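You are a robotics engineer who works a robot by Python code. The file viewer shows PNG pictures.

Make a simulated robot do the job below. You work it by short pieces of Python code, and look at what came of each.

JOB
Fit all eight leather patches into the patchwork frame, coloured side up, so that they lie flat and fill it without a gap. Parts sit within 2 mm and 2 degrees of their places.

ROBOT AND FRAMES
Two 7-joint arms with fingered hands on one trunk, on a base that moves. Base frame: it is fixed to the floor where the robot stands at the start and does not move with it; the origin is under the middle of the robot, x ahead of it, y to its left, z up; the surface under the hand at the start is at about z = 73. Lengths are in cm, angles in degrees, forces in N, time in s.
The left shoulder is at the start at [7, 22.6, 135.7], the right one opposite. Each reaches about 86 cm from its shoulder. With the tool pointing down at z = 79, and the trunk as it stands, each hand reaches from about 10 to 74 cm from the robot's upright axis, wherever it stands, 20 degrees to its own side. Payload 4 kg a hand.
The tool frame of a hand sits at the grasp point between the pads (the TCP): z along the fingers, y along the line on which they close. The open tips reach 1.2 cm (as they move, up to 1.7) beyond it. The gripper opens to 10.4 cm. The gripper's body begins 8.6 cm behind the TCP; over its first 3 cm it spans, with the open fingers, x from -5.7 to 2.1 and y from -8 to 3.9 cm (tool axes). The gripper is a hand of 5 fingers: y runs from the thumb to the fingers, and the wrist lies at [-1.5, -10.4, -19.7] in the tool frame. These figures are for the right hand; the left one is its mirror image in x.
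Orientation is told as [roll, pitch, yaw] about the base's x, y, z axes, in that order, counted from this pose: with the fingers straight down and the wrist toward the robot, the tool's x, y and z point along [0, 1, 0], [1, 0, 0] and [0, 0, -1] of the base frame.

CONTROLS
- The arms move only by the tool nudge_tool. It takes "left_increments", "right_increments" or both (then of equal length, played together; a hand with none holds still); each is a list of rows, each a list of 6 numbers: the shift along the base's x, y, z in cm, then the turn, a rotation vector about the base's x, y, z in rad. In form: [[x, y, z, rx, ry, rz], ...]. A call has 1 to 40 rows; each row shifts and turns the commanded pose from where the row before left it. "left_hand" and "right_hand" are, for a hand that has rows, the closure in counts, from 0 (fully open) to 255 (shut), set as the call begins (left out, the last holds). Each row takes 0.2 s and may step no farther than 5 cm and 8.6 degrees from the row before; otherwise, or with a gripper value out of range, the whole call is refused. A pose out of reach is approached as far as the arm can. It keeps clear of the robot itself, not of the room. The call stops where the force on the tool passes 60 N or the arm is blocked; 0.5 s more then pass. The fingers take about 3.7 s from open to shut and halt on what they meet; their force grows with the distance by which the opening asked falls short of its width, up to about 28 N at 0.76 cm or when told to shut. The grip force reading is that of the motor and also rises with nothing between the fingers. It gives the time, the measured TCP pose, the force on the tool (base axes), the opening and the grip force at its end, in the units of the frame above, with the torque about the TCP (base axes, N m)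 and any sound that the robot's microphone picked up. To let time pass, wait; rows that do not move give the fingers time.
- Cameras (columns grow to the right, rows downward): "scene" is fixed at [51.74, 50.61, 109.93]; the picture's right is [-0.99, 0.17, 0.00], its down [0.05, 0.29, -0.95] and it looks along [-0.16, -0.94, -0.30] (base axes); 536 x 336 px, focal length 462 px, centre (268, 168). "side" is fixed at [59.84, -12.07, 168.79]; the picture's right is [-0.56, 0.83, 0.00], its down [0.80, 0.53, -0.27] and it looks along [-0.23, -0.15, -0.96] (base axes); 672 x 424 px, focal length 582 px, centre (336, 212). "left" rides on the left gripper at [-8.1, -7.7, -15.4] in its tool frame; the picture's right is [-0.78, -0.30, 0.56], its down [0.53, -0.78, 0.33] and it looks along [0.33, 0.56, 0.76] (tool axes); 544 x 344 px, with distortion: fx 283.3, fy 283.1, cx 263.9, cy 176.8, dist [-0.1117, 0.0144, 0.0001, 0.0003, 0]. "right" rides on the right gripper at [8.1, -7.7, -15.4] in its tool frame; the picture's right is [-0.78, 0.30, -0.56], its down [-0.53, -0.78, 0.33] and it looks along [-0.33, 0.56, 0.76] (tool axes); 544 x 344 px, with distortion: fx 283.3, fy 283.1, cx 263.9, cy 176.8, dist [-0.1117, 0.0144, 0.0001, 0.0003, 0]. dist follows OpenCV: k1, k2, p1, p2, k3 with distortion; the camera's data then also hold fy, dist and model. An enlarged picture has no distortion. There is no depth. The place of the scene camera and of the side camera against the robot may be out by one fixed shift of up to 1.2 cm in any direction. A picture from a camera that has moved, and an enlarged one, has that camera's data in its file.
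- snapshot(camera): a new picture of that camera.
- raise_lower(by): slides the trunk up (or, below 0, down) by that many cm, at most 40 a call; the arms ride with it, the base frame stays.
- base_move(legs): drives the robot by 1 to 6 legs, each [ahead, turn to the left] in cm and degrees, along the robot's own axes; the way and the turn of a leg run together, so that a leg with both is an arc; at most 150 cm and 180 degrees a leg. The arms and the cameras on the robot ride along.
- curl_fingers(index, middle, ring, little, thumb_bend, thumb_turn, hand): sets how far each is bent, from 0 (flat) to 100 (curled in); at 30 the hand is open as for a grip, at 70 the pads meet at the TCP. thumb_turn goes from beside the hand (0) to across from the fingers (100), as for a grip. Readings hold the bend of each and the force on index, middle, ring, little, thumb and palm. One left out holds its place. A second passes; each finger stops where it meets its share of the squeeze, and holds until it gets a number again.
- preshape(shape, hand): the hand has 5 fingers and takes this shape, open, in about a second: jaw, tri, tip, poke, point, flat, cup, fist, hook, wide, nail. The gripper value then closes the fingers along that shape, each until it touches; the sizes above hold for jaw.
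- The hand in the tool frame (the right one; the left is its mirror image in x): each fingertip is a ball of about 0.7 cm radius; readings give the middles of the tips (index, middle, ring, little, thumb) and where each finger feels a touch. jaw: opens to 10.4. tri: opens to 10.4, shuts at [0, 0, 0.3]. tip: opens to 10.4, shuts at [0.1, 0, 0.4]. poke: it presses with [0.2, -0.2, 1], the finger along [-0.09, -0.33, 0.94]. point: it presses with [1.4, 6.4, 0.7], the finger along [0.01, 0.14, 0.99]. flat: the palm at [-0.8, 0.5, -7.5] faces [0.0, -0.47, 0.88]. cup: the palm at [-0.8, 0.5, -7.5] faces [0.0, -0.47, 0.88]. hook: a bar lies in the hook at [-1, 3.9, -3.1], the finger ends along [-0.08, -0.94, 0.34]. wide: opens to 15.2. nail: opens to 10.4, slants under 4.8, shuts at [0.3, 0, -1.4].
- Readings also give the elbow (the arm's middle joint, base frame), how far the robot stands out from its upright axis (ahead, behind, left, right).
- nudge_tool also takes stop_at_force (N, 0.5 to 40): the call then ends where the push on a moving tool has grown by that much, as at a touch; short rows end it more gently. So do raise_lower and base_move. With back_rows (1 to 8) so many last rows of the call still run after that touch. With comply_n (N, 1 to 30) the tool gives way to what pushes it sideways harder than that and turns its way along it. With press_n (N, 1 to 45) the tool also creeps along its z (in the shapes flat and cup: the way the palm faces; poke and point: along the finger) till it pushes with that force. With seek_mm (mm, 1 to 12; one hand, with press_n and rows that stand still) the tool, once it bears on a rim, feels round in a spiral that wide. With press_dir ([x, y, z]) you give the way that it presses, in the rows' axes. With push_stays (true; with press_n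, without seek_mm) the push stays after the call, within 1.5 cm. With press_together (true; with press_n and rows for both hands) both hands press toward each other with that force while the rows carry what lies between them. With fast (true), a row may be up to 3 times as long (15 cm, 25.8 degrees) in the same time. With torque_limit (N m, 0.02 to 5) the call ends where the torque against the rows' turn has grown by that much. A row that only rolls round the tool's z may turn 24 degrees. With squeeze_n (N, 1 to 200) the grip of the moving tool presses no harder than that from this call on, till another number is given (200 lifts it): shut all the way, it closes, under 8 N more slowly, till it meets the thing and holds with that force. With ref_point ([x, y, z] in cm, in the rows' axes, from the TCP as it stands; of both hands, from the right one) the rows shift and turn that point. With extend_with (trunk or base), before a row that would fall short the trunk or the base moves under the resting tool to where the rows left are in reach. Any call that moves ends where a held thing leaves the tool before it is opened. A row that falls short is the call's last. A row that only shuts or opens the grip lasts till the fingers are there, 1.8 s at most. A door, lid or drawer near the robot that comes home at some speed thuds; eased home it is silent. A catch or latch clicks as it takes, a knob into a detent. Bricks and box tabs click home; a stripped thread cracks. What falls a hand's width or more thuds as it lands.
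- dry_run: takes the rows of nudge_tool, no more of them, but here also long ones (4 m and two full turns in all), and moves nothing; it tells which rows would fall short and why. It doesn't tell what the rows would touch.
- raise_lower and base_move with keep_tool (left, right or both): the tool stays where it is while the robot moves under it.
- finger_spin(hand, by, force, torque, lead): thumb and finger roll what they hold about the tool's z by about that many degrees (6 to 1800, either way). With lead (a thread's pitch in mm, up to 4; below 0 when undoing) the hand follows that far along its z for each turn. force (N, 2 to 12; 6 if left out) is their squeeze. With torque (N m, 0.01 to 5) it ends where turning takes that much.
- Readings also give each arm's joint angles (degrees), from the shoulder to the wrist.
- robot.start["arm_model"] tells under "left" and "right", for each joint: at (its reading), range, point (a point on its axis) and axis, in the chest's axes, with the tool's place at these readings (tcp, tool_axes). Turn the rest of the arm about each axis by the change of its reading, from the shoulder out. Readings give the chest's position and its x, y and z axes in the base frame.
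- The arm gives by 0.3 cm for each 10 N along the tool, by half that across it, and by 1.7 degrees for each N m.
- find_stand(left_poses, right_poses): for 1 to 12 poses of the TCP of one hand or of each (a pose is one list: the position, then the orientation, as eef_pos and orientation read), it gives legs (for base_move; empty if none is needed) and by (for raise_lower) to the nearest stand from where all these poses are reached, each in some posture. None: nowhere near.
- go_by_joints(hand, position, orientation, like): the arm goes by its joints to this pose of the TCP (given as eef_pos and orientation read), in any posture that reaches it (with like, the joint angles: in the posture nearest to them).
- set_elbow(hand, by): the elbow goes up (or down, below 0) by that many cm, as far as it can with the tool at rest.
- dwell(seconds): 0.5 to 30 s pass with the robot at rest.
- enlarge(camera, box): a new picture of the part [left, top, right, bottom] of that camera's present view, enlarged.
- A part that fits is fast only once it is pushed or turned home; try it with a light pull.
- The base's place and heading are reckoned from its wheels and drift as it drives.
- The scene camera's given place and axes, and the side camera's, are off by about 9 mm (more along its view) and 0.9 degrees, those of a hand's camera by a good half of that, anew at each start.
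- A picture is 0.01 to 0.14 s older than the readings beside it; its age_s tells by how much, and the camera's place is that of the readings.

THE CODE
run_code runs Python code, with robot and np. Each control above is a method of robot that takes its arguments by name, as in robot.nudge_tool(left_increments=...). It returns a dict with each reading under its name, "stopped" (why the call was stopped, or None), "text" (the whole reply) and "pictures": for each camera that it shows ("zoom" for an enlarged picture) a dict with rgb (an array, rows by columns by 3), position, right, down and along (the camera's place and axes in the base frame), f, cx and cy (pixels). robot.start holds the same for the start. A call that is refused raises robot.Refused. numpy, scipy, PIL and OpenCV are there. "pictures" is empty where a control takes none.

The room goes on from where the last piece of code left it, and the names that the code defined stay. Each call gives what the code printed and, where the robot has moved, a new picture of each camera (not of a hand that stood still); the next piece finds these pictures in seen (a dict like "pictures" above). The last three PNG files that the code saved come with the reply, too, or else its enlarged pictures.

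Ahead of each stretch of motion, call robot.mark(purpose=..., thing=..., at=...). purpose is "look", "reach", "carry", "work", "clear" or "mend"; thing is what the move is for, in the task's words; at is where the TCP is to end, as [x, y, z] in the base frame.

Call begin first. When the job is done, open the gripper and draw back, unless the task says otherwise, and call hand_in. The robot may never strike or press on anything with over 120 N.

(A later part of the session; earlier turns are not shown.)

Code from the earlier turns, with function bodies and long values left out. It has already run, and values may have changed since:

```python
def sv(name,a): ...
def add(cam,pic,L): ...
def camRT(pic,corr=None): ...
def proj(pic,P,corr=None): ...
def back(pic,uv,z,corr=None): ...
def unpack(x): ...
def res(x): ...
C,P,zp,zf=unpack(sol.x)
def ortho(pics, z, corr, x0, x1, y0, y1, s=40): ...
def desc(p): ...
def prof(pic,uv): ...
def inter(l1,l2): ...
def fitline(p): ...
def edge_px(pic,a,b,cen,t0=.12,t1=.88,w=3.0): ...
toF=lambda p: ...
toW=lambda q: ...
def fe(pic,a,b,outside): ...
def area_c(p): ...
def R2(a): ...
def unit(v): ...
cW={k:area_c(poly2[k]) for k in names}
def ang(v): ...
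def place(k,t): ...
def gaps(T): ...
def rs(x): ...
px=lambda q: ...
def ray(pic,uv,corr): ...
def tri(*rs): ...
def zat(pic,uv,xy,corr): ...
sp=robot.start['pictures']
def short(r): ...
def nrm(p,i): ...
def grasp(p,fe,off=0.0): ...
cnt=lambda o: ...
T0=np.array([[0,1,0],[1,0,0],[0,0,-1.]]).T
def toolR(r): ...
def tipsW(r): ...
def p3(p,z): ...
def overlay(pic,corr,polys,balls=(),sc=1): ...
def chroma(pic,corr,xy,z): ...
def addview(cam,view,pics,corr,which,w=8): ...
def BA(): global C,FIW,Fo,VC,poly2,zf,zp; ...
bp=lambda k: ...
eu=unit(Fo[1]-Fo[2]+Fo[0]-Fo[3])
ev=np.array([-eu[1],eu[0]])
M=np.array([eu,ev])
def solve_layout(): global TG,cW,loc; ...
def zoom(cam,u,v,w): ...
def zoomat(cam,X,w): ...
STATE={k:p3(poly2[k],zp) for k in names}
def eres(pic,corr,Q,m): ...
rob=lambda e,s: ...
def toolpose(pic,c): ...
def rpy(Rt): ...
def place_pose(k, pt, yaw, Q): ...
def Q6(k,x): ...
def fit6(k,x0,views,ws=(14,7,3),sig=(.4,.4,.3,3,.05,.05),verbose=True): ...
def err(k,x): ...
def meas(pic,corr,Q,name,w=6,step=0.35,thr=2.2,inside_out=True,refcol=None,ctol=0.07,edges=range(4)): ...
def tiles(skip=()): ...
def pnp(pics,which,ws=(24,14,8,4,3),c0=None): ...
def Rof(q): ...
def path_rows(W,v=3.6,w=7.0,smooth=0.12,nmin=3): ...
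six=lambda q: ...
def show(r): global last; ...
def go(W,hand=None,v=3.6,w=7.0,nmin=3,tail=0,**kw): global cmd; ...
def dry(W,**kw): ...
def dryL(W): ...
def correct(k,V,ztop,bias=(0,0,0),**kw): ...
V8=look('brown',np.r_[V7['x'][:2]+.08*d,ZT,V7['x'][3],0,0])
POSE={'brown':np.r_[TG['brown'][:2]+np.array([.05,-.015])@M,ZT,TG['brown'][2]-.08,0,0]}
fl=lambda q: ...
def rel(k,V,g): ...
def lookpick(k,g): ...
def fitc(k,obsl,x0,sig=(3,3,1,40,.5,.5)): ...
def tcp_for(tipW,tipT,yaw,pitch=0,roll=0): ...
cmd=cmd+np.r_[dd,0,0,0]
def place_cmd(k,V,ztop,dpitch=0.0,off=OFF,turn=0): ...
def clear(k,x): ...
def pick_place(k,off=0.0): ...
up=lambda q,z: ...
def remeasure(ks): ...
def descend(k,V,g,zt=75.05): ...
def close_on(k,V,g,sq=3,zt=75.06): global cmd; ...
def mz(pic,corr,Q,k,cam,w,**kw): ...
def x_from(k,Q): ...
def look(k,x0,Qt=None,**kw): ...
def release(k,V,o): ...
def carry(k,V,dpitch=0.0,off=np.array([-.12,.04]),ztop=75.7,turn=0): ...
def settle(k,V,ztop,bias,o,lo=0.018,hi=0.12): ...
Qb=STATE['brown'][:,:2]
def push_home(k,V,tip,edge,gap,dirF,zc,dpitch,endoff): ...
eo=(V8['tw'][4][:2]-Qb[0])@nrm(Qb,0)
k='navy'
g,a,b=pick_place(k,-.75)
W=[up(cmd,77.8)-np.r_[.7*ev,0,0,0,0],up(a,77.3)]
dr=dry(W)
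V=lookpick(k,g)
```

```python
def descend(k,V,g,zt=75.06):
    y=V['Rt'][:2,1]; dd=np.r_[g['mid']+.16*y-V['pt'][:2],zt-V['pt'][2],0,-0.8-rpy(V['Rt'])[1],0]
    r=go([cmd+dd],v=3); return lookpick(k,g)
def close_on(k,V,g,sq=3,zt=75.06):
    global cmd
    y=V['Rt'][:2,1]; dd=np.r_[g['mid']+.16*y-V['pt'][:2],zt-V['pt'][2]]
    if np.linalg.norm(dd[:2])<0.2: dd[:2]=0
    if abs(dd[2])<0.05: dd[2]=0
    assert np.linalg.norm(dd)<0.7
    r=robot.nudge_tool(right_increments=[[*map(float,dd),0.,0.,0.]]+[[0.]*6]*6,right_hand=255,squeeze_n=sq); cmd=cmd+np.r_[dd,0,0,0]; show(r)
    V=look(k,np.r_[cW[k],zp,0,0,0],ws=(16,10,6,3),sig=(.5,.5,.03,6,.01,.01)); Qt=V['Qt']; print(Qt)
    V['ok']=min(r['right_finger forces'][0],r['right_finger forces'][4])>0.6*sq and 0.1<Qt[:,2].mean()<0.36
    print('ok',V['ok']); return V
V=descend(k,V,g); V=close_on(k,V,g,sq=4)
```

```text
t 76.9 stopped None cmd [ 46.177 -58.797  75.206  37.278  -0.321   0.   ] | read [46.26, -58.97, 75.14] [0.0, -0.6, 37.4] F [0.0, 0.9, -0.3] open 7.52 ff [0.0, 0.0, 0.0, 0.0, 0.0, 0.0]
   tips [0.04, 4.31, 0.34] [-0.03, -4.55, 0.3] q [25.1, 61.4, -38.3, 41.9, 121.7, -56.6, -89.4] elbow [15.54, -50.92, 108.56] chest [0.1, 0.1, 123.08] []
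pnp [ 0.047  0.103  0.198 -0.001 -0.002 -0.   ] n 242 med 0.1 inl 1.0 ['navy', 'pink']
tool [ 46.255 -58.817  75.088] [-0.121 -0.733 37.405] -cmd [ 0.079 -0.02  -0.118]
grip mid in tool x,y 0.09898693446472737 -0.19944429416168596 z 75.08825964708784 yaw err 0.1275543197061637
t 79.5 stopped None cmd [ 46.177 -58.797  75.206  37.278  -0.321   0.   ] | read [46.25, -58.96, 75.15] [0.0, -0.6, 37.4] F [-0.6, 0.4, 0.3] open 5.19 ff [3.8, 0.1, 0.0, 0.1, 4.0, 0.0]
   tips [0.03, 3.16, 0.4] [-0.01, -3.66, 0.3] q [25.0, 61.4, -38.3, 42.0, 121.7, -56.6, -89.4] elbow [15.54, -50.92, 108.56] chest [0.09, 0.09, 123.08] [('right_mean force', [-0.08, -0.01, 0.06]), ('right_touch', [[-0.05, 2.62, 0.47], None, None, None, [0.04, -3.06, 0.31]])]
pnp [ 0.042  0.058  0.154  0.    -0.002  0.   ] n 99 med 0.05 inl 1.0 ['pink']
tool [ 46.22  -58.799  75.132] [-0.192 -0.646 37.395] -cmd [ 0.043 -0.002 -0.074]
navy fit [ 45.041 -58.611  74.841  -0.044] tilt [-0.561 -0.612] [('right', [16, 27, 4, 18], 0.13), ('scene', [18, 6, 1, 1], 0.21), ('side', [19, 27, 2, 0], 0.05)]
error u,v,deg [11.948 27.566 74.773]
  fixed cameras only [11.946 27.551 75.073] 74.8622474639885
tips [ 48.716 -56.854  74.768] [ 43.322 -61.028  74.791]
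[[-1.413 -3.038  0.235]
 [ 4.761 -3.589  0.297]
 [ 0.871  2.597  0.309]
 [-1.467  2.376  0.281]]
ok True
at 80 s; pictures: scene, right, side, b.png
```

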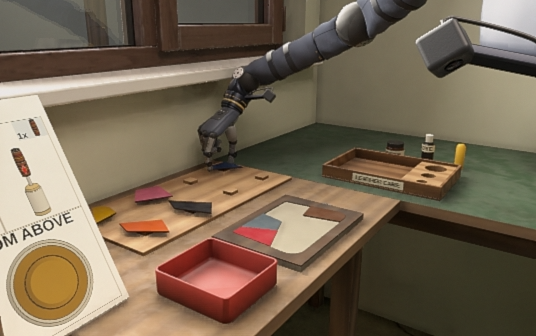

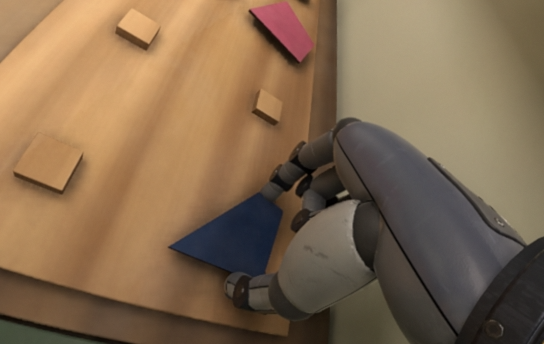

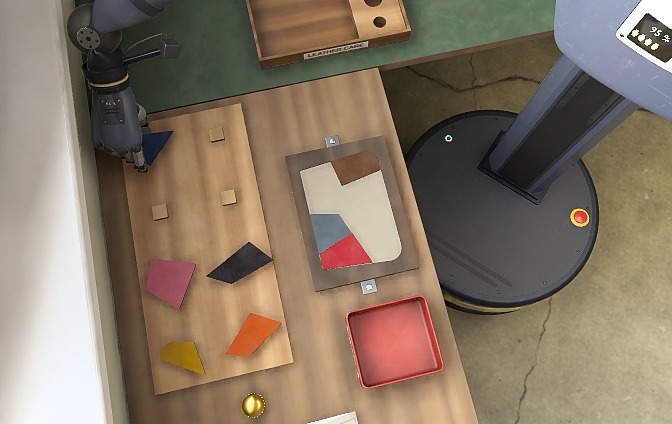

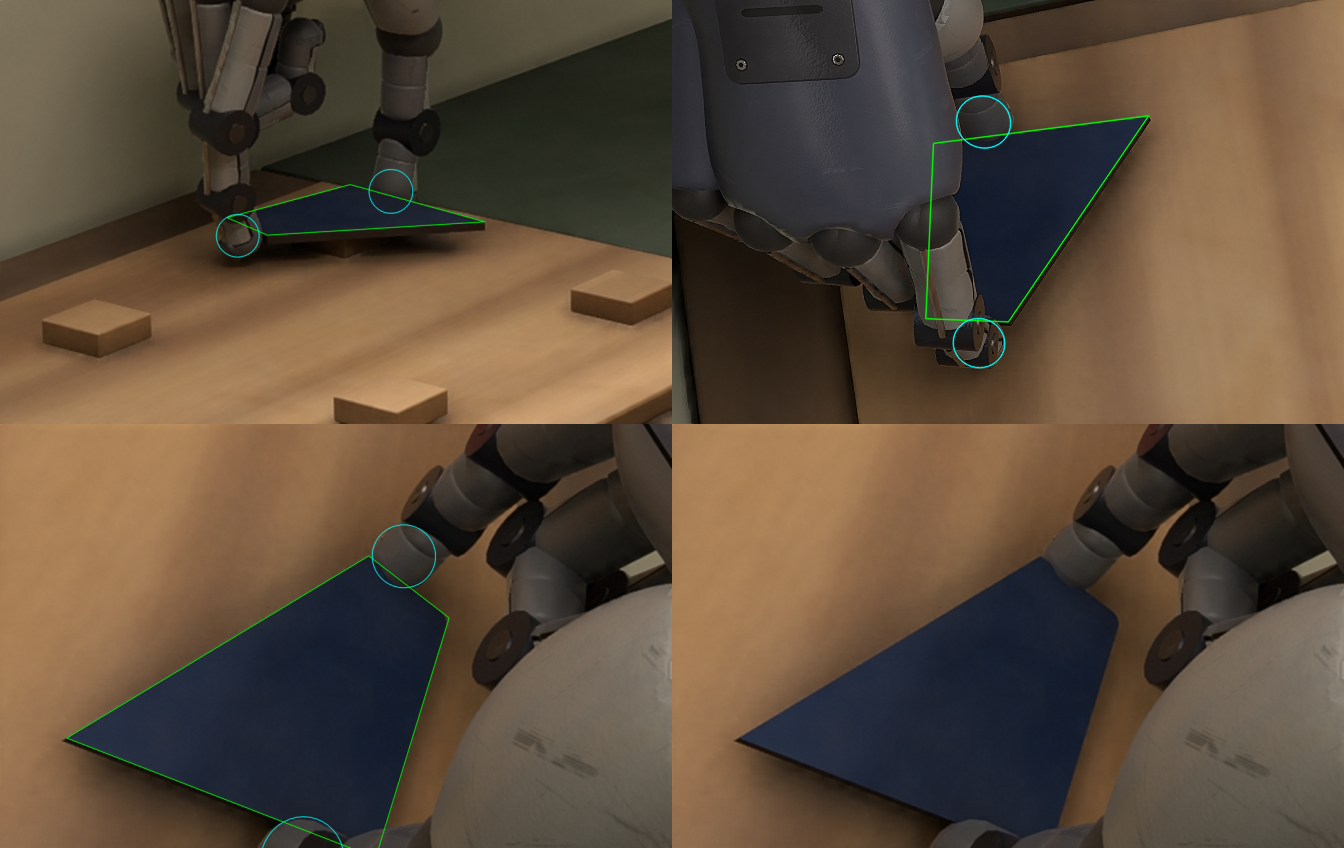

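```python
robot.mark(purpose='carry',thing='navy leather patch',at=fl(b))
Q0=V['Qt']
r=go([up(cmd,76.3)],v=3)
V=look(k,V['x']+np.r_[0,0,1.1,0,0,0],Q0,ws=(14,8,4,3)); print(V['Qt'])
if r['stopped'] is None and np.abs(V['Qt']-Q0).max()<0.2:
    V=carry(k,V,dpitch=1.8,ztop=75.75)
```

```text
t 80.7 stopped None cmd [ 46.177 -58.797  76.3    37.278  -0.321   0.   ] | read [46.33, -58.83, 76.39] [0.0, -0.6, 37.4] F [-0.6, 1.1, -0.5] open 5.19 ff [3.9, 0.0, 0.0, 0.0, 3.9, 0.0]
   tips [0.03, 3.16, 0.4] [-0.01, -3.66, 0.3] q [24.2, 63.2, -38.0, 44.9, 121.7, -56.2, -87.5] elbow [14.83, -51.49, 109.3] chest [0.1, 0.09, 123.08] [('right_touch', [[-0.04, 2.64, 0.34], None, None, None, [0.04, -3.08, 0.31]])]
pnp [-0.042  0.099  0.112  0.002 -0.002 -0.001] n 99 med 0.07 inl 1.0 ['pink']
tool [ 46.288 -58.811  76.258] [-0.156 -0.643 37.461] -cmd [ 0.111 -0.014 -0.042]
  from the hand [11.912 27.625 74.839] 75.96732383912082
navy fit [ 45.103 -58.623  75.951   0.003] tilt [-1.686 -0.988] [('right', [16, 27, 6, 17], 0.1), ('scene', [18, 6, 1, 1], 0.14), ('side', [20, 27, 1, 0], 0.32)]
error u,v,deg [11.915 27.621 74.82 ]
  fixed cameras only [11.923 27.576 75.029] 75.9729133673835
tips [ 48.782 -56.863  75.893] [ 43.392 -61.043  75.917]
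[[-1.407 -3.041  0.191]
 [ 4.764 -3.592  0.374]
 [ 0.874  2.593  0.348]
 [-1.464  2.372  0.272]]
['every row is in reach']
t 84.9 stopped None cmd [ 33.268 -32.317  76.031 -37.542   1.479   0.   ] | read [33.21, -32.4, 76.05] [0.0, 1.4, -37.2] F [0.1, -0.2, -0.5] open 5.19 ff [3.9, 0.0, 0.1, 0.0, 3.9, 0.0]
   tips [0.03, 3.16, 0.4] [-0.01, -3.66, 0.3] q [-12.1, 58.3, -36.7, 125.8, -2.5, -77.6, 96.5] elbow [4.56, -49.84, 105.26] chest [0.13, 0.16, 123.2] [('right_mean force', [0.15, 0.29, -0.21]), ('right_touch', [[-0.04, 2.58, 0.37], None, None, None, [0.03, -3.16, 0.27]])]
pnp [-0.069  0.064 -0.052  0.001 -0.003 -0.   ] n 449 med 0.17 inl 0.94 ['FI', 'FO', 'black', 'brown', 'grey', 'red']
tool [ 33.13  -32.362  75.903] [ -0.128   1.267 -37.245] -cmd [-0.139 -0.045 -0.128]
  from the hand [0.077 0.042 0.146] 75.6234923113226
navy fit [ 32.99  -31.161  75.642 -74.637] tilt [-0.123  2.743] [('right', [16, 27, 4, 18], 0.07), ('scene', [12, 4, 7, 12], 0.29), ('side', [18, 27, 3, 7], 0.09)]
error u,v,deg [0.074 0.039 0.179]
  fixed cameras only [0.068 0.039 0.147] 75.64650878936438
tips [ 35.655 -34.246  75.433] [ 30.205 -30.152  75.684]
[[-1.406 -3.043  0.18 ]
 [ 4.765 -3.597  0.347]
 [ 0.879  2.59   0.328]
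 [-1.459  2.37   0.258]]
clearances {'F0': (0.018, 0.004), 'F1': (-0.016, -0.031), 'brown': (0.128, 0.141)}
at 85 s; pictures: scene, right, side, b.png
```

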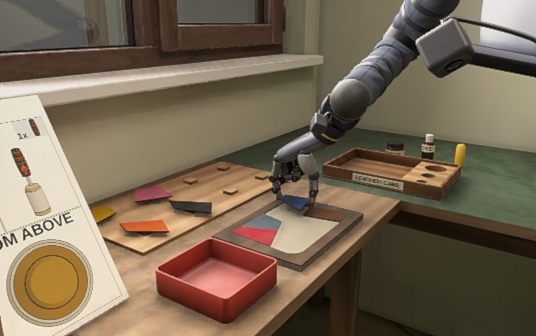

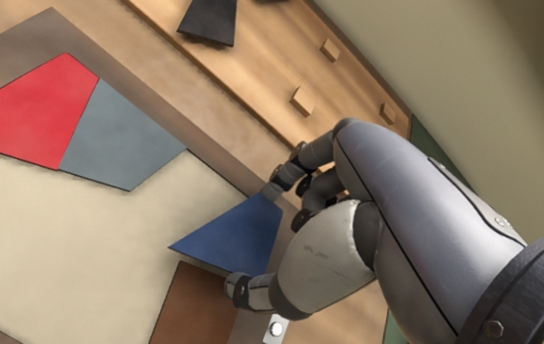

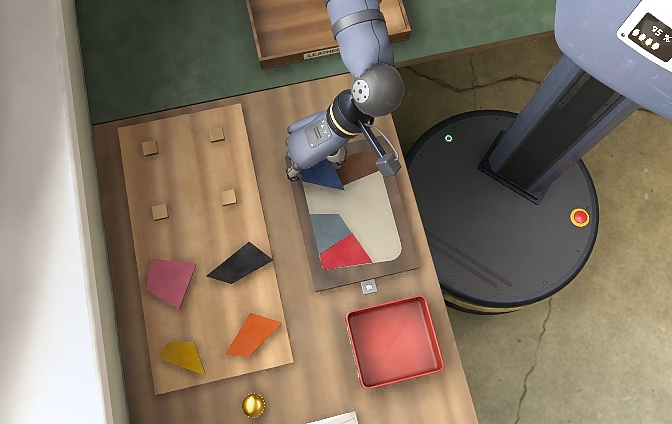

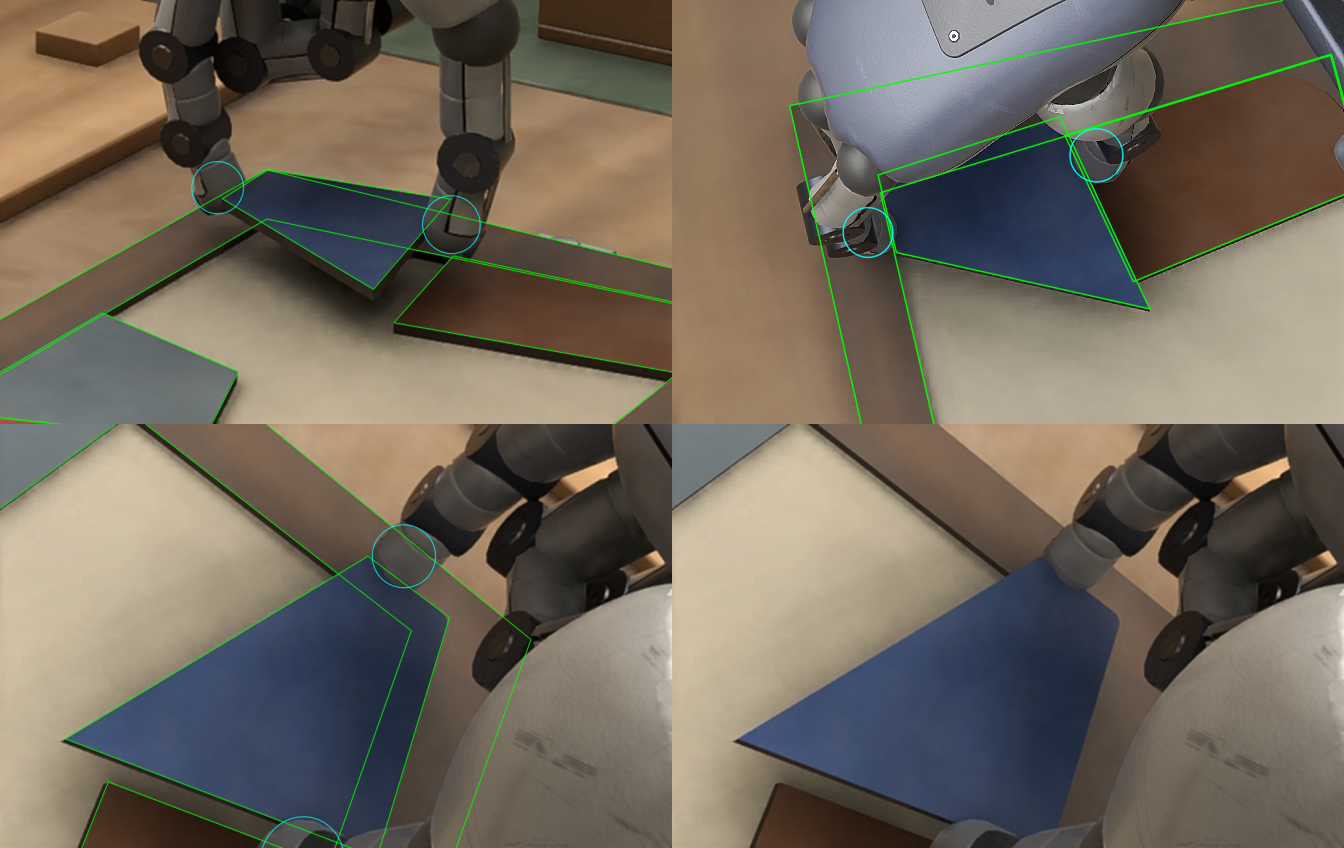

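```python
V=settle(k,V,75.2,(-.025,-.01,0),7.2,lo=.03)
```

```text
t 86.2 stopped None cmd [ 33.297 -32.211  75.589 -37.721   1.479   0.   ] | read [33.38, -32.28, 75.58] [-0.3, 1.3, -37.5] F [-0.2, -0.5, -0.5] open 5.19 ff [3.8, 0.1, 0.0, 0.1, 3.9, 0.0]
   tips [0.03, 3.16, 0.4] [-0.01, -3.66, 0.3] q [-11.8, 57.3, -37.1, 125.0, -3.3, -78.0, 96.3] elbow [4.62, -49.62, 104.34] chest [0.13, 0.16, 123.2] [('right_mean force', [-0.15, -0.11, -0.35]), ('right_touch', [[-0.01, 2.53, 0.38], None, None, None, [-0.06, -3.06, 0.29]])]
pnp [-0.106  0.107  0.009  0.001 -0.004 -0.001] n 438 med 0.19 inl 0.93 ['FI', 'FO', 'black', 'brown', 'grey', 'red']
tool [ 33.169 -32.279  75.469] [ -0.447   1.091 -37.553] -cmd [-0.128 -0.068 -0.12 ]
  from the hand [-0.016  0.016 -0.131] 75.20111934178216
navy fit [ 33.035 -31.08   75.2   -74.953] tilt [-0.53   2.959] [('right', [16, 27, 4, 18], 0.05), ('scene', [11, 4, 7, 11], 0.26), ('side', [18, 27, 3, 4], 0.07)]
error u,v,deg [-0.015  0.018 -0.137]
  fixed cameras only [-0.016  0.019 -0.185] 75.20337035087054
tips [ 35.684 -34.179  75.009] [ 30.256 -30.055  75.239]
clearances {'F0': (0.038, 0.037), 'F1': (0.057, 0.072), 'brown': (0.139, 0.125)}
t 87.7 stopped None cmd [ 33.297 -32.211  75.589 -37.721   1.479   0.   ] | read [33.38, -32.27, 75.59] [-0.3, 1.3, -37.5] F [-0.5, 0.6, -0.2] open 7.37 ff [0.0, 0.0, 0.0, 0.0, 0.0, 0.1]
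   tips [-0.03, 4.31, 0.34] [0.03, -4.37, 0.23] q [-11.8, 57.3, -37.1, 125.0, -3.3, -78.0, 96.4] elbow [4.62, -49.62, 104.34] chest [0.13, 0.15, 123.2] [('right_mean force', [-0.12, -0.01, 0.1])]
pnp [-0.074  0.099  0.017  0.002 -0.003 -0.   ] n 464 med 0.28 inl 0.82 ['FI', 'FO', 'black', 'brown', 'grey', 'red']
tool [ 33.174 -32.28   75.478] [ -0.4     1.152 -37.507] -cmd [-0.122 -0.068 -0.111]
navy fit [ 32.975 -30.961  74.236 -75.018] tilt [-0.123  0.26 ] [('right', [16, 27, 7, 18], 0.23), ('scene', [16, 3, 7, 7], 0.12), ('side', [23, 27, 7, 13], 0.09)]
error u,v,deg [-0.061 -0.108 -0.202]
  fixed cameras only [-0.061 -0.108 -0.205] 74.22986116727378
tips [ 36.567 -34.925  75.052] [ 29.722 -29.594  75.336]
clearances {'F0': (0.163, 0.164), 'F1': (0.111, 0.132), 'brown': (0.027, 0.007)}
shift in the fall [-0.046 -0.125 -0.065]
RELEASED
at 88 s; pictures: scene, right, side, b.png
```

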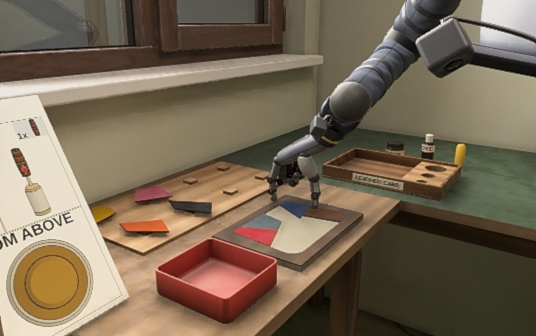

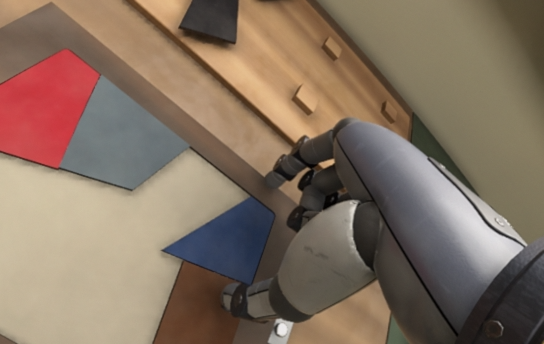

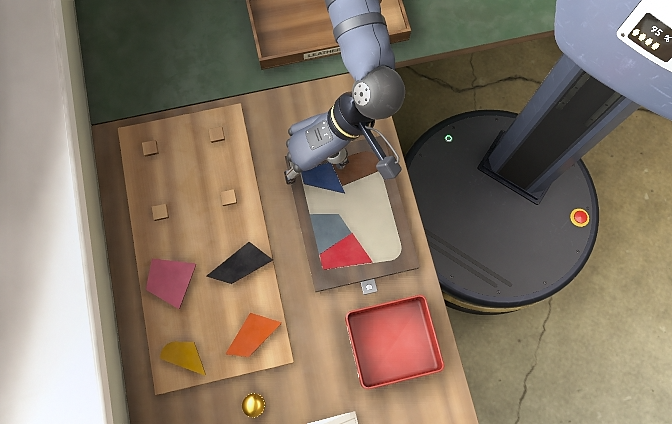

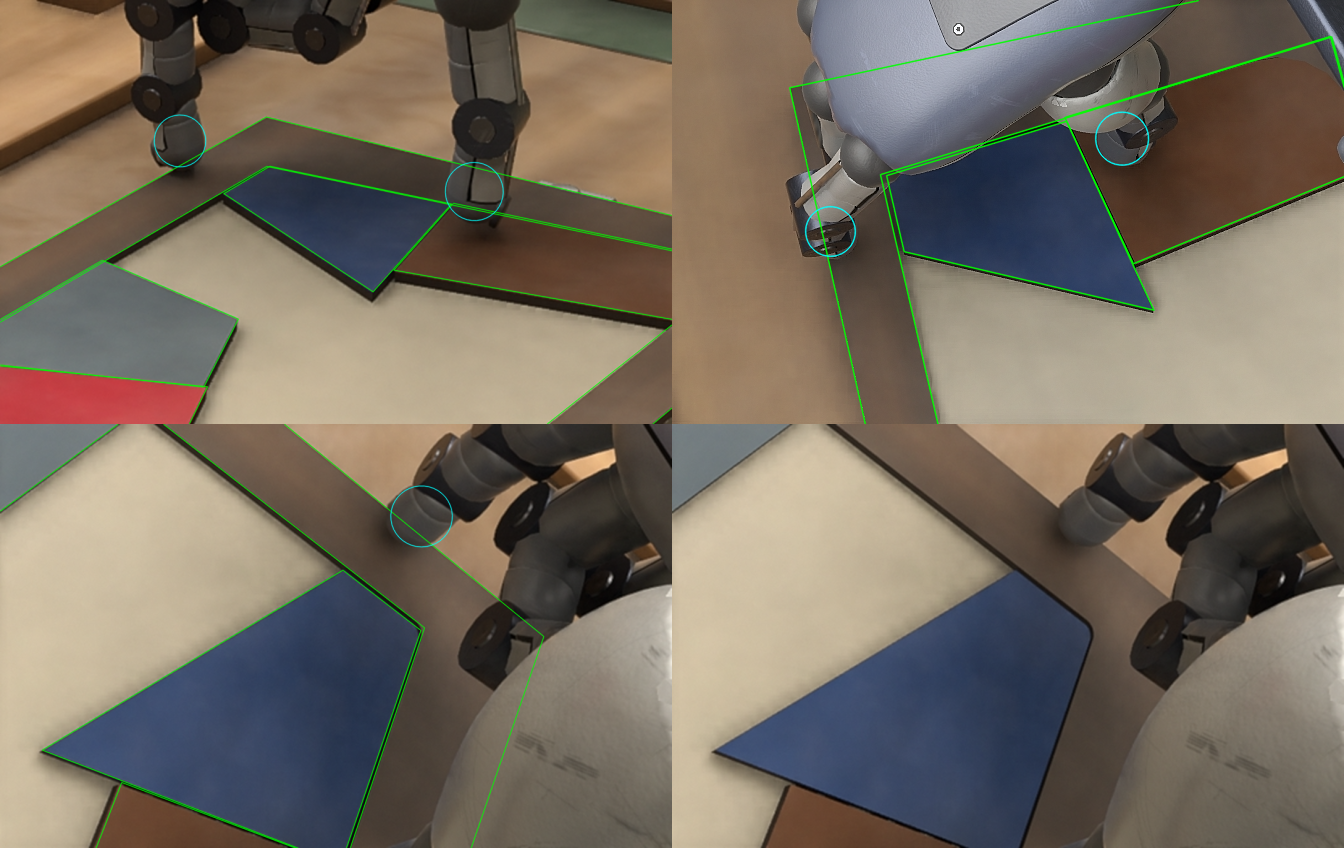

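```python
def drag_home(k,V,atF,wayF,zc=74.85,pitch=-1.0):
    off=V['pt']-cmd[:3]; dp=rpy(V['Rt'])[1]-cmd[4]
    p=tcp_for([*toW(atF),zc],[0.02,-5.9,0.2],cmd[3],pitch+dp); p[:3]-=off; p[4]=pitch
    q=p+np.r_[np.array(wayF)@M,0,0,0,0]
    robot.mark(purpose='work',thing=k+' leather patch',at=fl(q))
    r=go([cmd+[0,0,.45,0,0,0]+.15*(p-cmd)*[1,1,0,0,0,0],p+[0,0,.6,0,0,0],p],v=0.8,hand=0)
    if r['stopped'] is None and r['right_finger forces'][4]<6:
        r=go([q],v=.2)
    V2=look(k,POSE[k]+np.r_[np.array(wayF)@M*.3,0,0,0,0],ws=(12,6,3)); clear(k,V2['x']); POSE[k]=V2['x']; STATE[k]=Q6(k,V2['x']); return V2
V=drag_home('navy',V,(7.0,3.3),(.28,.36))
```

```text
t 91.2 stopped None cmd [ 37.585 -34.728  75.297 -37.721  -1.      0.   ] | read [37.55, -34.8, 75.3] [-0.2, -0.8, -37.4] F [0.3, -0.9, -0.4] open 9.04 ff [0.0, 0.0, 0.0, 0.1, 0.0, 0.1]
   tips [0.05, 5.75, 0.25] [-0.01, -6.04, 0.08] q [-6.5, 57.3, -36.4, 118.9, -0.5, -74.2, 93.5] elbow [6.64, -49.64, 104.31] chest [0.04, 0.19, 123.19] []
t 92.5 stopped None cmd [ 37.657 -35.179  75.297 -37.721  -1.      0.   ] | read [37.73, -35.26, 75.28] [-0.1, -0.8, -37.4] F [-0.4, -0.6, -0.2] open 9.04 ff [0.0, 0.0, 0.1, 0.1, 0.0, 0.1]
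   tips [0.05, 5.75, 0.25] [-0.01, -6.04, 0.08] q [-6.8, 57.9, -36.0, 118.7, -0.1, -73.4, 93.6] elbow [6.22, -49.77, 104.58] chest [0.04, 0.18, 123.19] []
pnp [ 0.032  0.103  0.033  0.001 -0.003 -0.001] n 399 med 0.2 inl 0.93 ['FI', 'FO', 'black', 'grey', 'pink', 'red']
tool [ 37.517 -35.216  75.252] [ -0.255  -0.939 -37.523] -cmd [-0.141 -0.037 -0.045]
navy fit [ 32.973 -30.965  74.227 -75.043] tilt [0.009 0.267] [('right', [0, 2, 4, 0], 0.56), ('scene', [18, 8, 7, 14], 0.23), ('side', [23, 27, 5, 5], 0.06)]
error u,v,deg [-0.057 -0.107 -0.227]
  fixed cameras only [-0.059 -0.109 -0.217] 74.22736745318406
tips [ 42.109 -38.681  75.096] [ 32.722 -31.546  75.073]
clearances {'F0': (0.162, 0.164), 'F1': (0.105, 0.128), 'brown': (0.028, 0.007)}
at 93 s; pictures: scene, right, side, b.png
```

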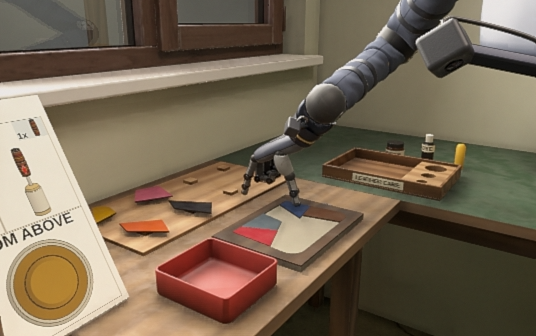

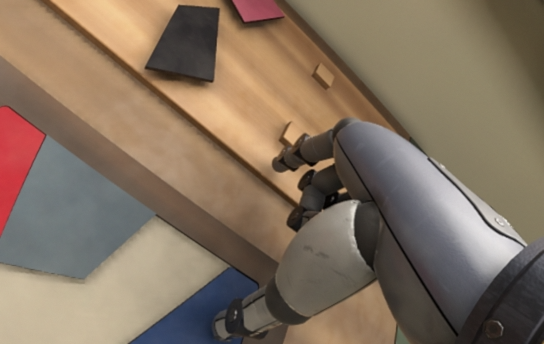

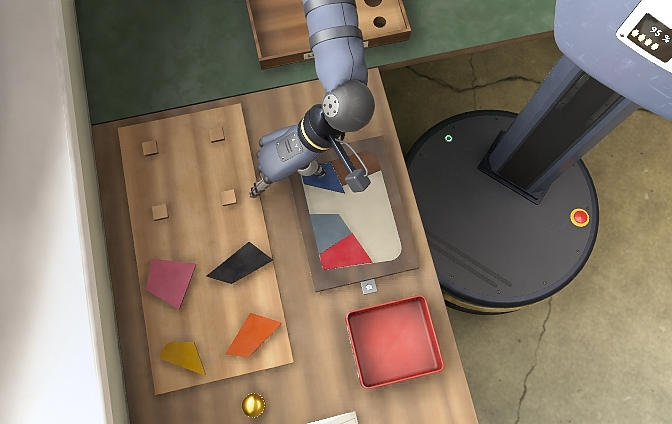

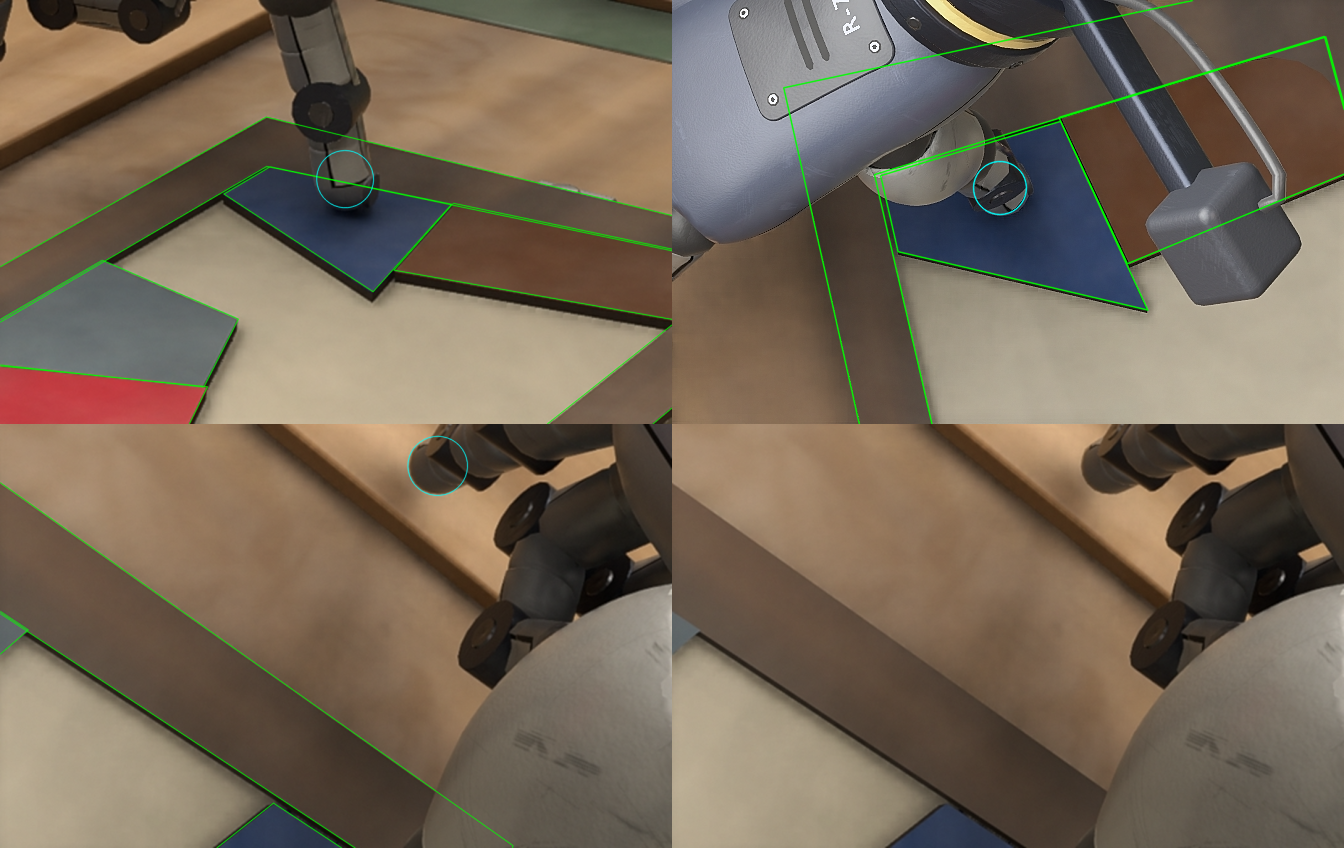

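```python
p=cmd+np.r_[0,0,-.2,0,0,0]; q=p+np.r_[np.array([.3,.42])@M,0,0,0,0]
robot.mark(purpose='work',thing='navy leather patch',at=fl(q))
r=go([p,q],v=.25)
V=look(k,POSE[k]+np.r_[np.array([.06,.1])@M,0,0,0,0],ws=(12,6,3)); clear(k,V['x']); POSE[k]=V['x']; STATE[k]=Q6(k,V['x'])
```

```text
t 95.2 stopped None cmd [ 37.76  -35.684  75.097 -37.721  -1.      0.   ] | read [37.81, -35.64, 75.08] [-0.1, -0.6, -37.5] F [-0.5, 1.1, 1.7] open 9.09 ff [0.0, 0.0, 0.0, 0.0, 2.1, 0.1]
   tips [0.05, 5.75, 0.25] [0.09, -5.95, 0.13] q [-6.9, 58.2, -35.7, 117.9, 0.5, -72.5, 93.4] elbow [6.26, -49.98, 104.84] chest [0.01, 0.21, 123.19] [('right_touch', [None, None, None, None, [0.12, -5.93, 0.81]])]
pnp [-0.065  0.121 -0.003  0.003 -0.003 -0.   ] n 380 med 0.17 inl 0.92 ['FI', 'FO', 'black', 'grey', 'pink', 'red']
tool [ 37.644 -35.637  75.071] [ -0.314  -0.676 -37.555] -cmd [-0.116  0.047 -0.026]
navy fit [ 33.033 -31.121  74.214 -74.979] tilt [ 0.027 -0.054] [('right', [0, 2, 3, 0], 0.07), ('scene', [16, 9, 7, 14], 0.13), ('side', [23, 27, 5, 6], 0.08)]
error u,v,deg [ 0.016  0.044 -0.162]
  fixed cameras only [ 0.015  0.044 -0.141] 74.21441142904472
tips [ 42.234 -39.105  74.888] [ 32.983 -31.941  74.87 ]
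clearances {'F0': (0.012, 0.011), 'F1': (0.022, 0.04), 'brown': (0.16, 0.144)}
at 96 s; pictures: scene, right, side, b.png
```

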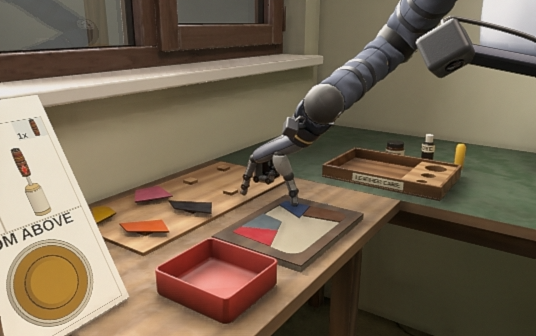

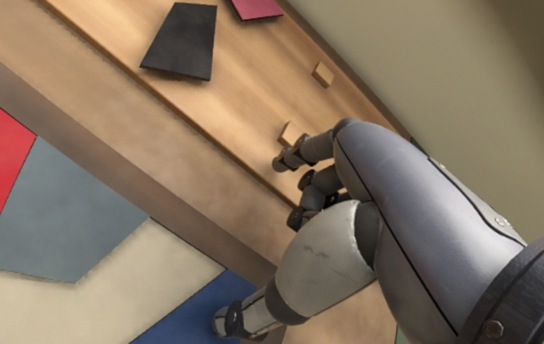

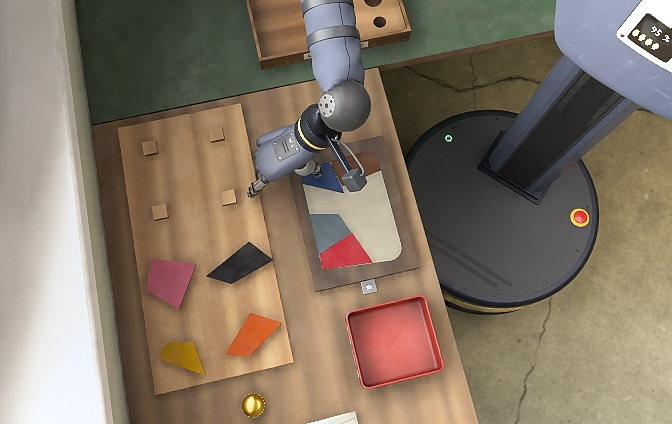

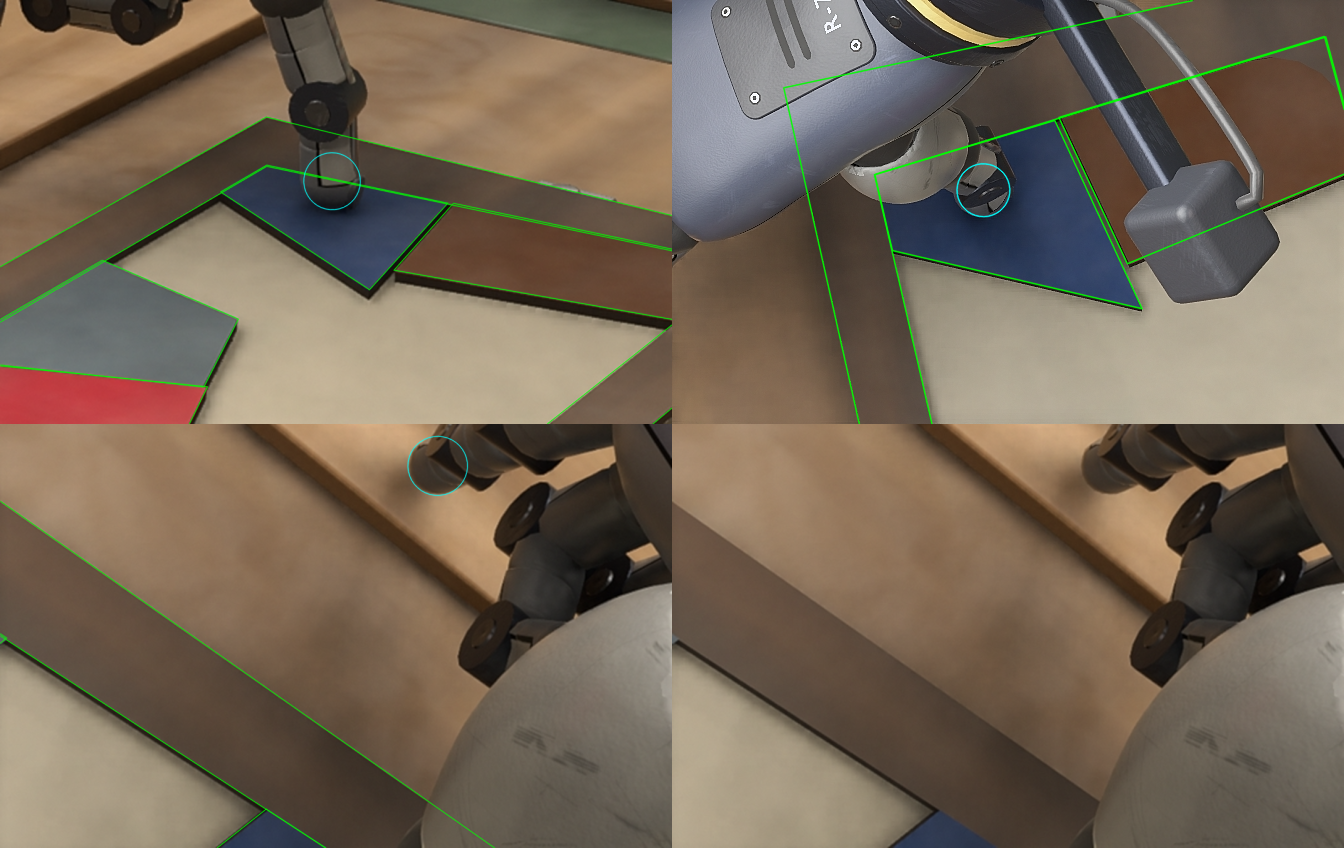

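```python
cb=tri(ray(sp['scene'],(129,300),C['scene']),ray(sp['left'],(305,148),C['left']),ray(sp['side'],(355,411),C['side'])); print(cb,toF(cb))
def on_u(pic,uv,corr,u):
    p,d=ray(pic,uv,corr); t=(u-toF(p)[0])/(d[:2]@eu); X=p+t*d; return toF(X),X[2]
print(on_u(sp['scene'],(38,95),C['scene'],toF(cb)[0]),on_u(sp['left'],(251,1),C['left'],toF(cb)[0]),toF(back(sp['left'],(328,68),73.1,C['left'])),toF(back(sp['left'],(310,52),73.1,C['left'])))
k='orange'; g,a,b=pick_place(k); print(g)
for nm,t in (('cam',[8.1,-7.7,-15.4]),('camback',[9.1,-9.4,-17.7]),('wrist',[-1.5,-10.4,-19.7])):
    X=up(a,77.5)[:3]+Rof(a).apply(T0@np.array(t)); print(nm,toF(X),X[2])
```

```text
[61.798 -5.584 73.101] [-31.481   7.069]
(array([-31.481,  21.991]), np.float64(99.44542555363098)) (array([-31.481,  19.95 ]), np.float64(97.98726694779623)) [[-31.824  26.309]] [[-37.805  31.41 ]]
{'mid': array([ 61.052, -25.373]), 'yaw': np.float64(-92.685854270458), 'w': np.float64(4.175847723658648), 'mf': (np.float64(4.8749254500060815), np.float64(2.5412008714561156)), 'mt': (np.float64(4.324879098856182), np.float64(3.0011935947563346))}
cam [-27.746  21.09 ] 92.76327097584135
camback [-29.72   20.728] 95.03325158375766
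wrist [-23.657  11.972] 97.01549456763317
at 96 s; pictures: none, as the robot has not moved
```

```python
X=back(V['sd'],[(452,222),(505,308),(578,305),(607,243),(548,163),(488,168)],91.4,C['side']); CB=(X-V['pt'])@V['Rt']; print(CB)
for roll in (0,8,12,-12):
    q=a.copy(); q[5]=roll
    Y=q[:3]+Rof(q).apply(CB@T0.T); print(roll,toF(Y)[:,0].min(),toF(Y).mean(0),Y[:,2].mean())
q=a.copy(); q[5]=10; qb=b.copy(); qb[5]=10
print(dryL([up(cmd,78),up(q,77.3),q,up(q,78),up(qb,78),qb]))
```

```text
[[  7.422  -7.101 -16.455]
 [  9.805  -7.592 -16.474]
 [ 10.271  -9.224 -16.495]
 [  9.053 -10.368 -16.502]
 [  6.748  -9.711 -16.482]
 [  6.422  -8.333 -16.464]]
0 -30.412393626221892 [-28.661  20.56 ] 91.47396275444841
8 -28.885232154377512 [-27.139  18.737] 92.46674311546406
12 -28.086543736841755 [-26.347  17.792] 92.83658102344494
-12 -32.47284965552525 [-30.731  23.059] 89.39125655477393
(7, ['every row is in reach'])
at 98 s; pictures: scene, side
```

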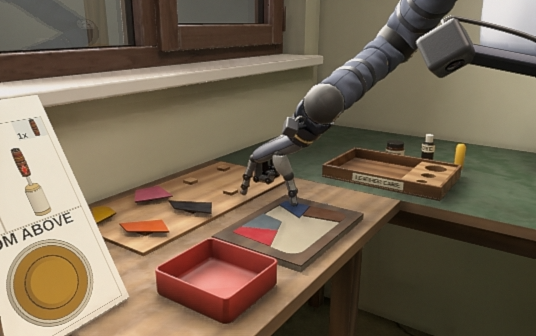

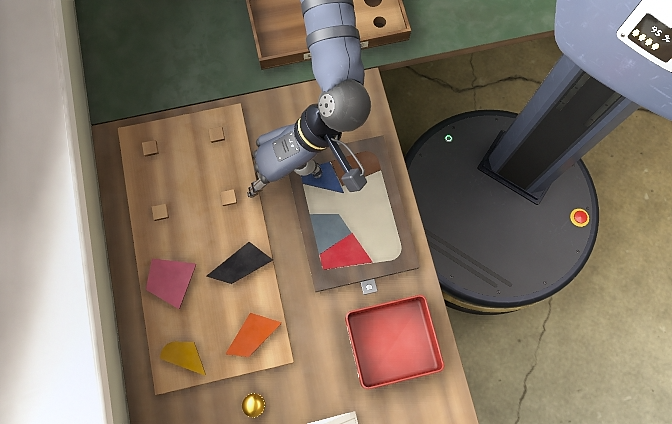

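```python
a[5]=6
W=[up(cmd,78),up(a,77.3)]; dr=dry(W); print(dr); assert dr==['every row is in reach']
robot.mark(purpose='reach',thing='orange leather patch',at=fl(a))
r=go(W,hand=cnt(g['w']+1.6))
V=lookpick(k,g); remeasure(['navy','brown'])
```

```text
['every row is in reach']
t 103.4 stopped None cmd [ 61.048 -25.453  77.3   -92.686  -1.      6.   ] | read [61.11, -25.39, 77.3] [5.6, -1.2, -92.7] F [0.7, -0.2, 0.6] open 5.88 ff [0.1, 0.0, 0.1, 0.0, 0.0, 0.0]
   tips [-0.02, 3.56, 0.42] [-0.01, -3.67, 0.28] q [39.8, 7.7, -34.1, 56.9, -10.6, -100.4, 114.6] elbow [28.97, -25.62, 98.79] chest [0.05, 0.21, 123.22] []
pnp [-0.001  0.16  -0.029  0.001 -0.002 -0.001] n 376 med 0.15 inl 0.97 ['FI', 'FO', 'black', 'orange', 'pink', 'red', 'yellow']
tool [ 60.943 -25.265  77.167] [  5.603  -1.278 -92.718] -cmd [-0.105  0.188 -0.133]
grip mid in tool x,y 0.11272417098229955 0.10237589168002349 z 77.16716297826656 yaw err -0.032283034761078966
navy fit [ 33.042 -31.113  74.214 -75.21 ] tilt [-0.106  0.002] [('scene', [18, 9, 7, 3], 0.04), ('side', [0, 12, 7, 17], 0.3)]
    error [ 0.004  0.044 -0.394]
brown fit [  27.983  -27.252   74.23  -139.791] tilt [-0.043 -0.037] [('scene', [27, 17, 22, 6], 0.03)]
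    error [-0.026 -0.07   0.044]
at 103 s; pictures: scene, right, side, b.png
```

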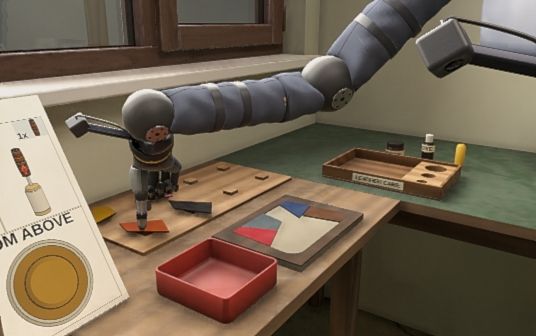

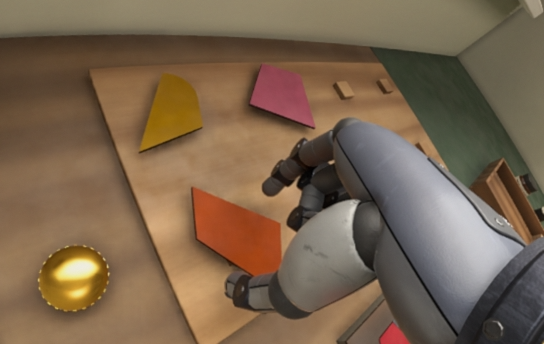

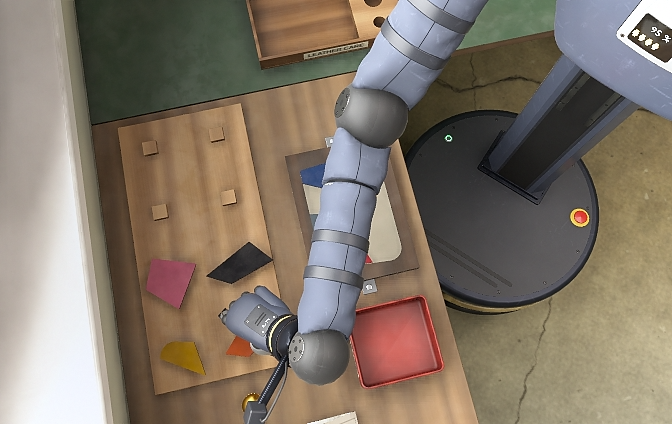

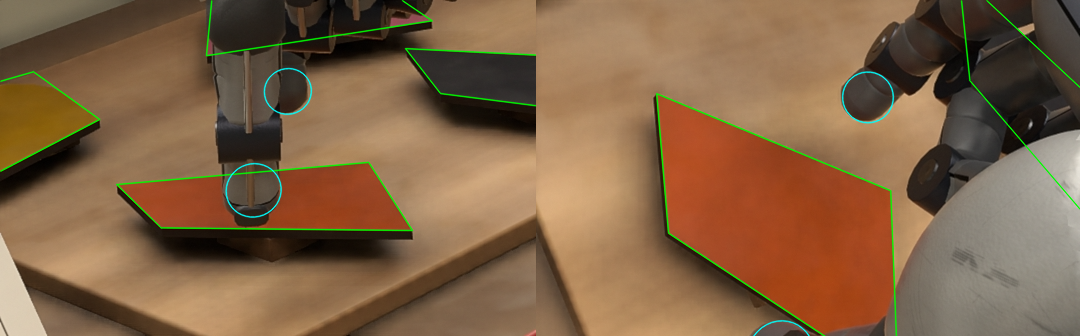

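```python
POSE['brown']=np.array([27.962,-27.352,74.213,-139.8,0,0]); POSE['navy']=np.array([33.033,-31.121,74.214,-74.98,0,0])
for q in('brown','navy'): STATE[q]=Q6(q,POSE[q])
V=descend(k,V,g,75.08); V=close_on(k,V,g,sq=3,zt=75.08)
```

```text
t 104.8 stopped None cmd [ 61.149 -25.72   75.213 -92.686  -0.522   6.   ] | read [61.22, -25.77, 75.33] [5.6, -0.6, -92.6] F [-0.4, 0.2, 0.8] open 5.88 ff [0.0, 0.0, 0.1, 0.0, 0.0, 0.0]
   tips [-0.02, 3.56, 0.42] [-0.01, -3.67, 0.28] q [39.7, 7.0, -33.9, 52.7, -10.7, -96.4, 115.6] elbow [29.5, -25.21, 99.08] chest [0.05, 0.2, 123.22] []
pnp [ 0.029  0.235  0.032  0.002 -0.002 -0.002] n 319 med 0.12 inl 0.98 ['FO', 'black', 'orange', 'pink', 'yellow']
tool [ 61.047 -25.555  75.118] [  5.676  -0.788 -92.694] -cmd [-0.102  0.165 -0.095]
grip mid in tool x,y -0.0032259739534851103 -0.18249656990744684 z 75.11823016948908 yaw err -0.008238831127158619
t 107.1 stopped None cmd [ 61.149 -25.72   75.213 -92.686  -0.522   6.   ] | read [61.23, -25.76, 75.32] [5.6, -0.6, -92.6] F [-0.2, 0.1, 0.5] open 3.53 ff [3.4, 0.0, 0.0, 0.0, 3.7, 0.0]
   tips [-0.08, 2.36, 0.44] [0.03, -2.79, 0.29] q [39.7, 7.0, -33.9, 52.6, -10.7, -96.4, 115.6] elbow [29.22, -25.37, 99.17] chest [0.05, 0.2, 123.22] [('right_mean force', [0.04, 0.03, 0.19]), ('right_touch', [[-0.16, 1.91, 0.4], None, None, None, [-0.08, -2.21, 0.34]])]
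pnp [ 0.028  0.221  0.001  0.002 -0.002 -0.002] n 201 med 0.07 inl 1.0 ['black', 'pink', 'yellow']
tool [ 61.056 -25.533  75.123] [  5.65   -0.732 -92.688] -cmd [-0.093  0.187 -0.09 ]
orange fit [ 60.974 -25.249  74.841  -0.338] tilt [ 0.594 -0.013] [('right', [0, 8, 13, 24], 0.07), ('scene', [19, 19, 13, 20], 0.13), ('side', [0, 2, 13, 12], 0.1)]
error u,v,deg [ -19.058   16.274 -120.578]
  fixed cameras only [ -19.056   16.277 -120.563] 74.84059844843458
tips [ 60.909 -27.895  74.708] [ 61.245 -22.753  74.802]
[[-2.652  2.173  0.074]
 [-4.372 -2.858 -0.214]
 [ 2.855 -1.913  0.525]
 [ 4.679  1.303  0.78 ]]
ok True
at 107 s; pictures: scene, right, side, b.png
```

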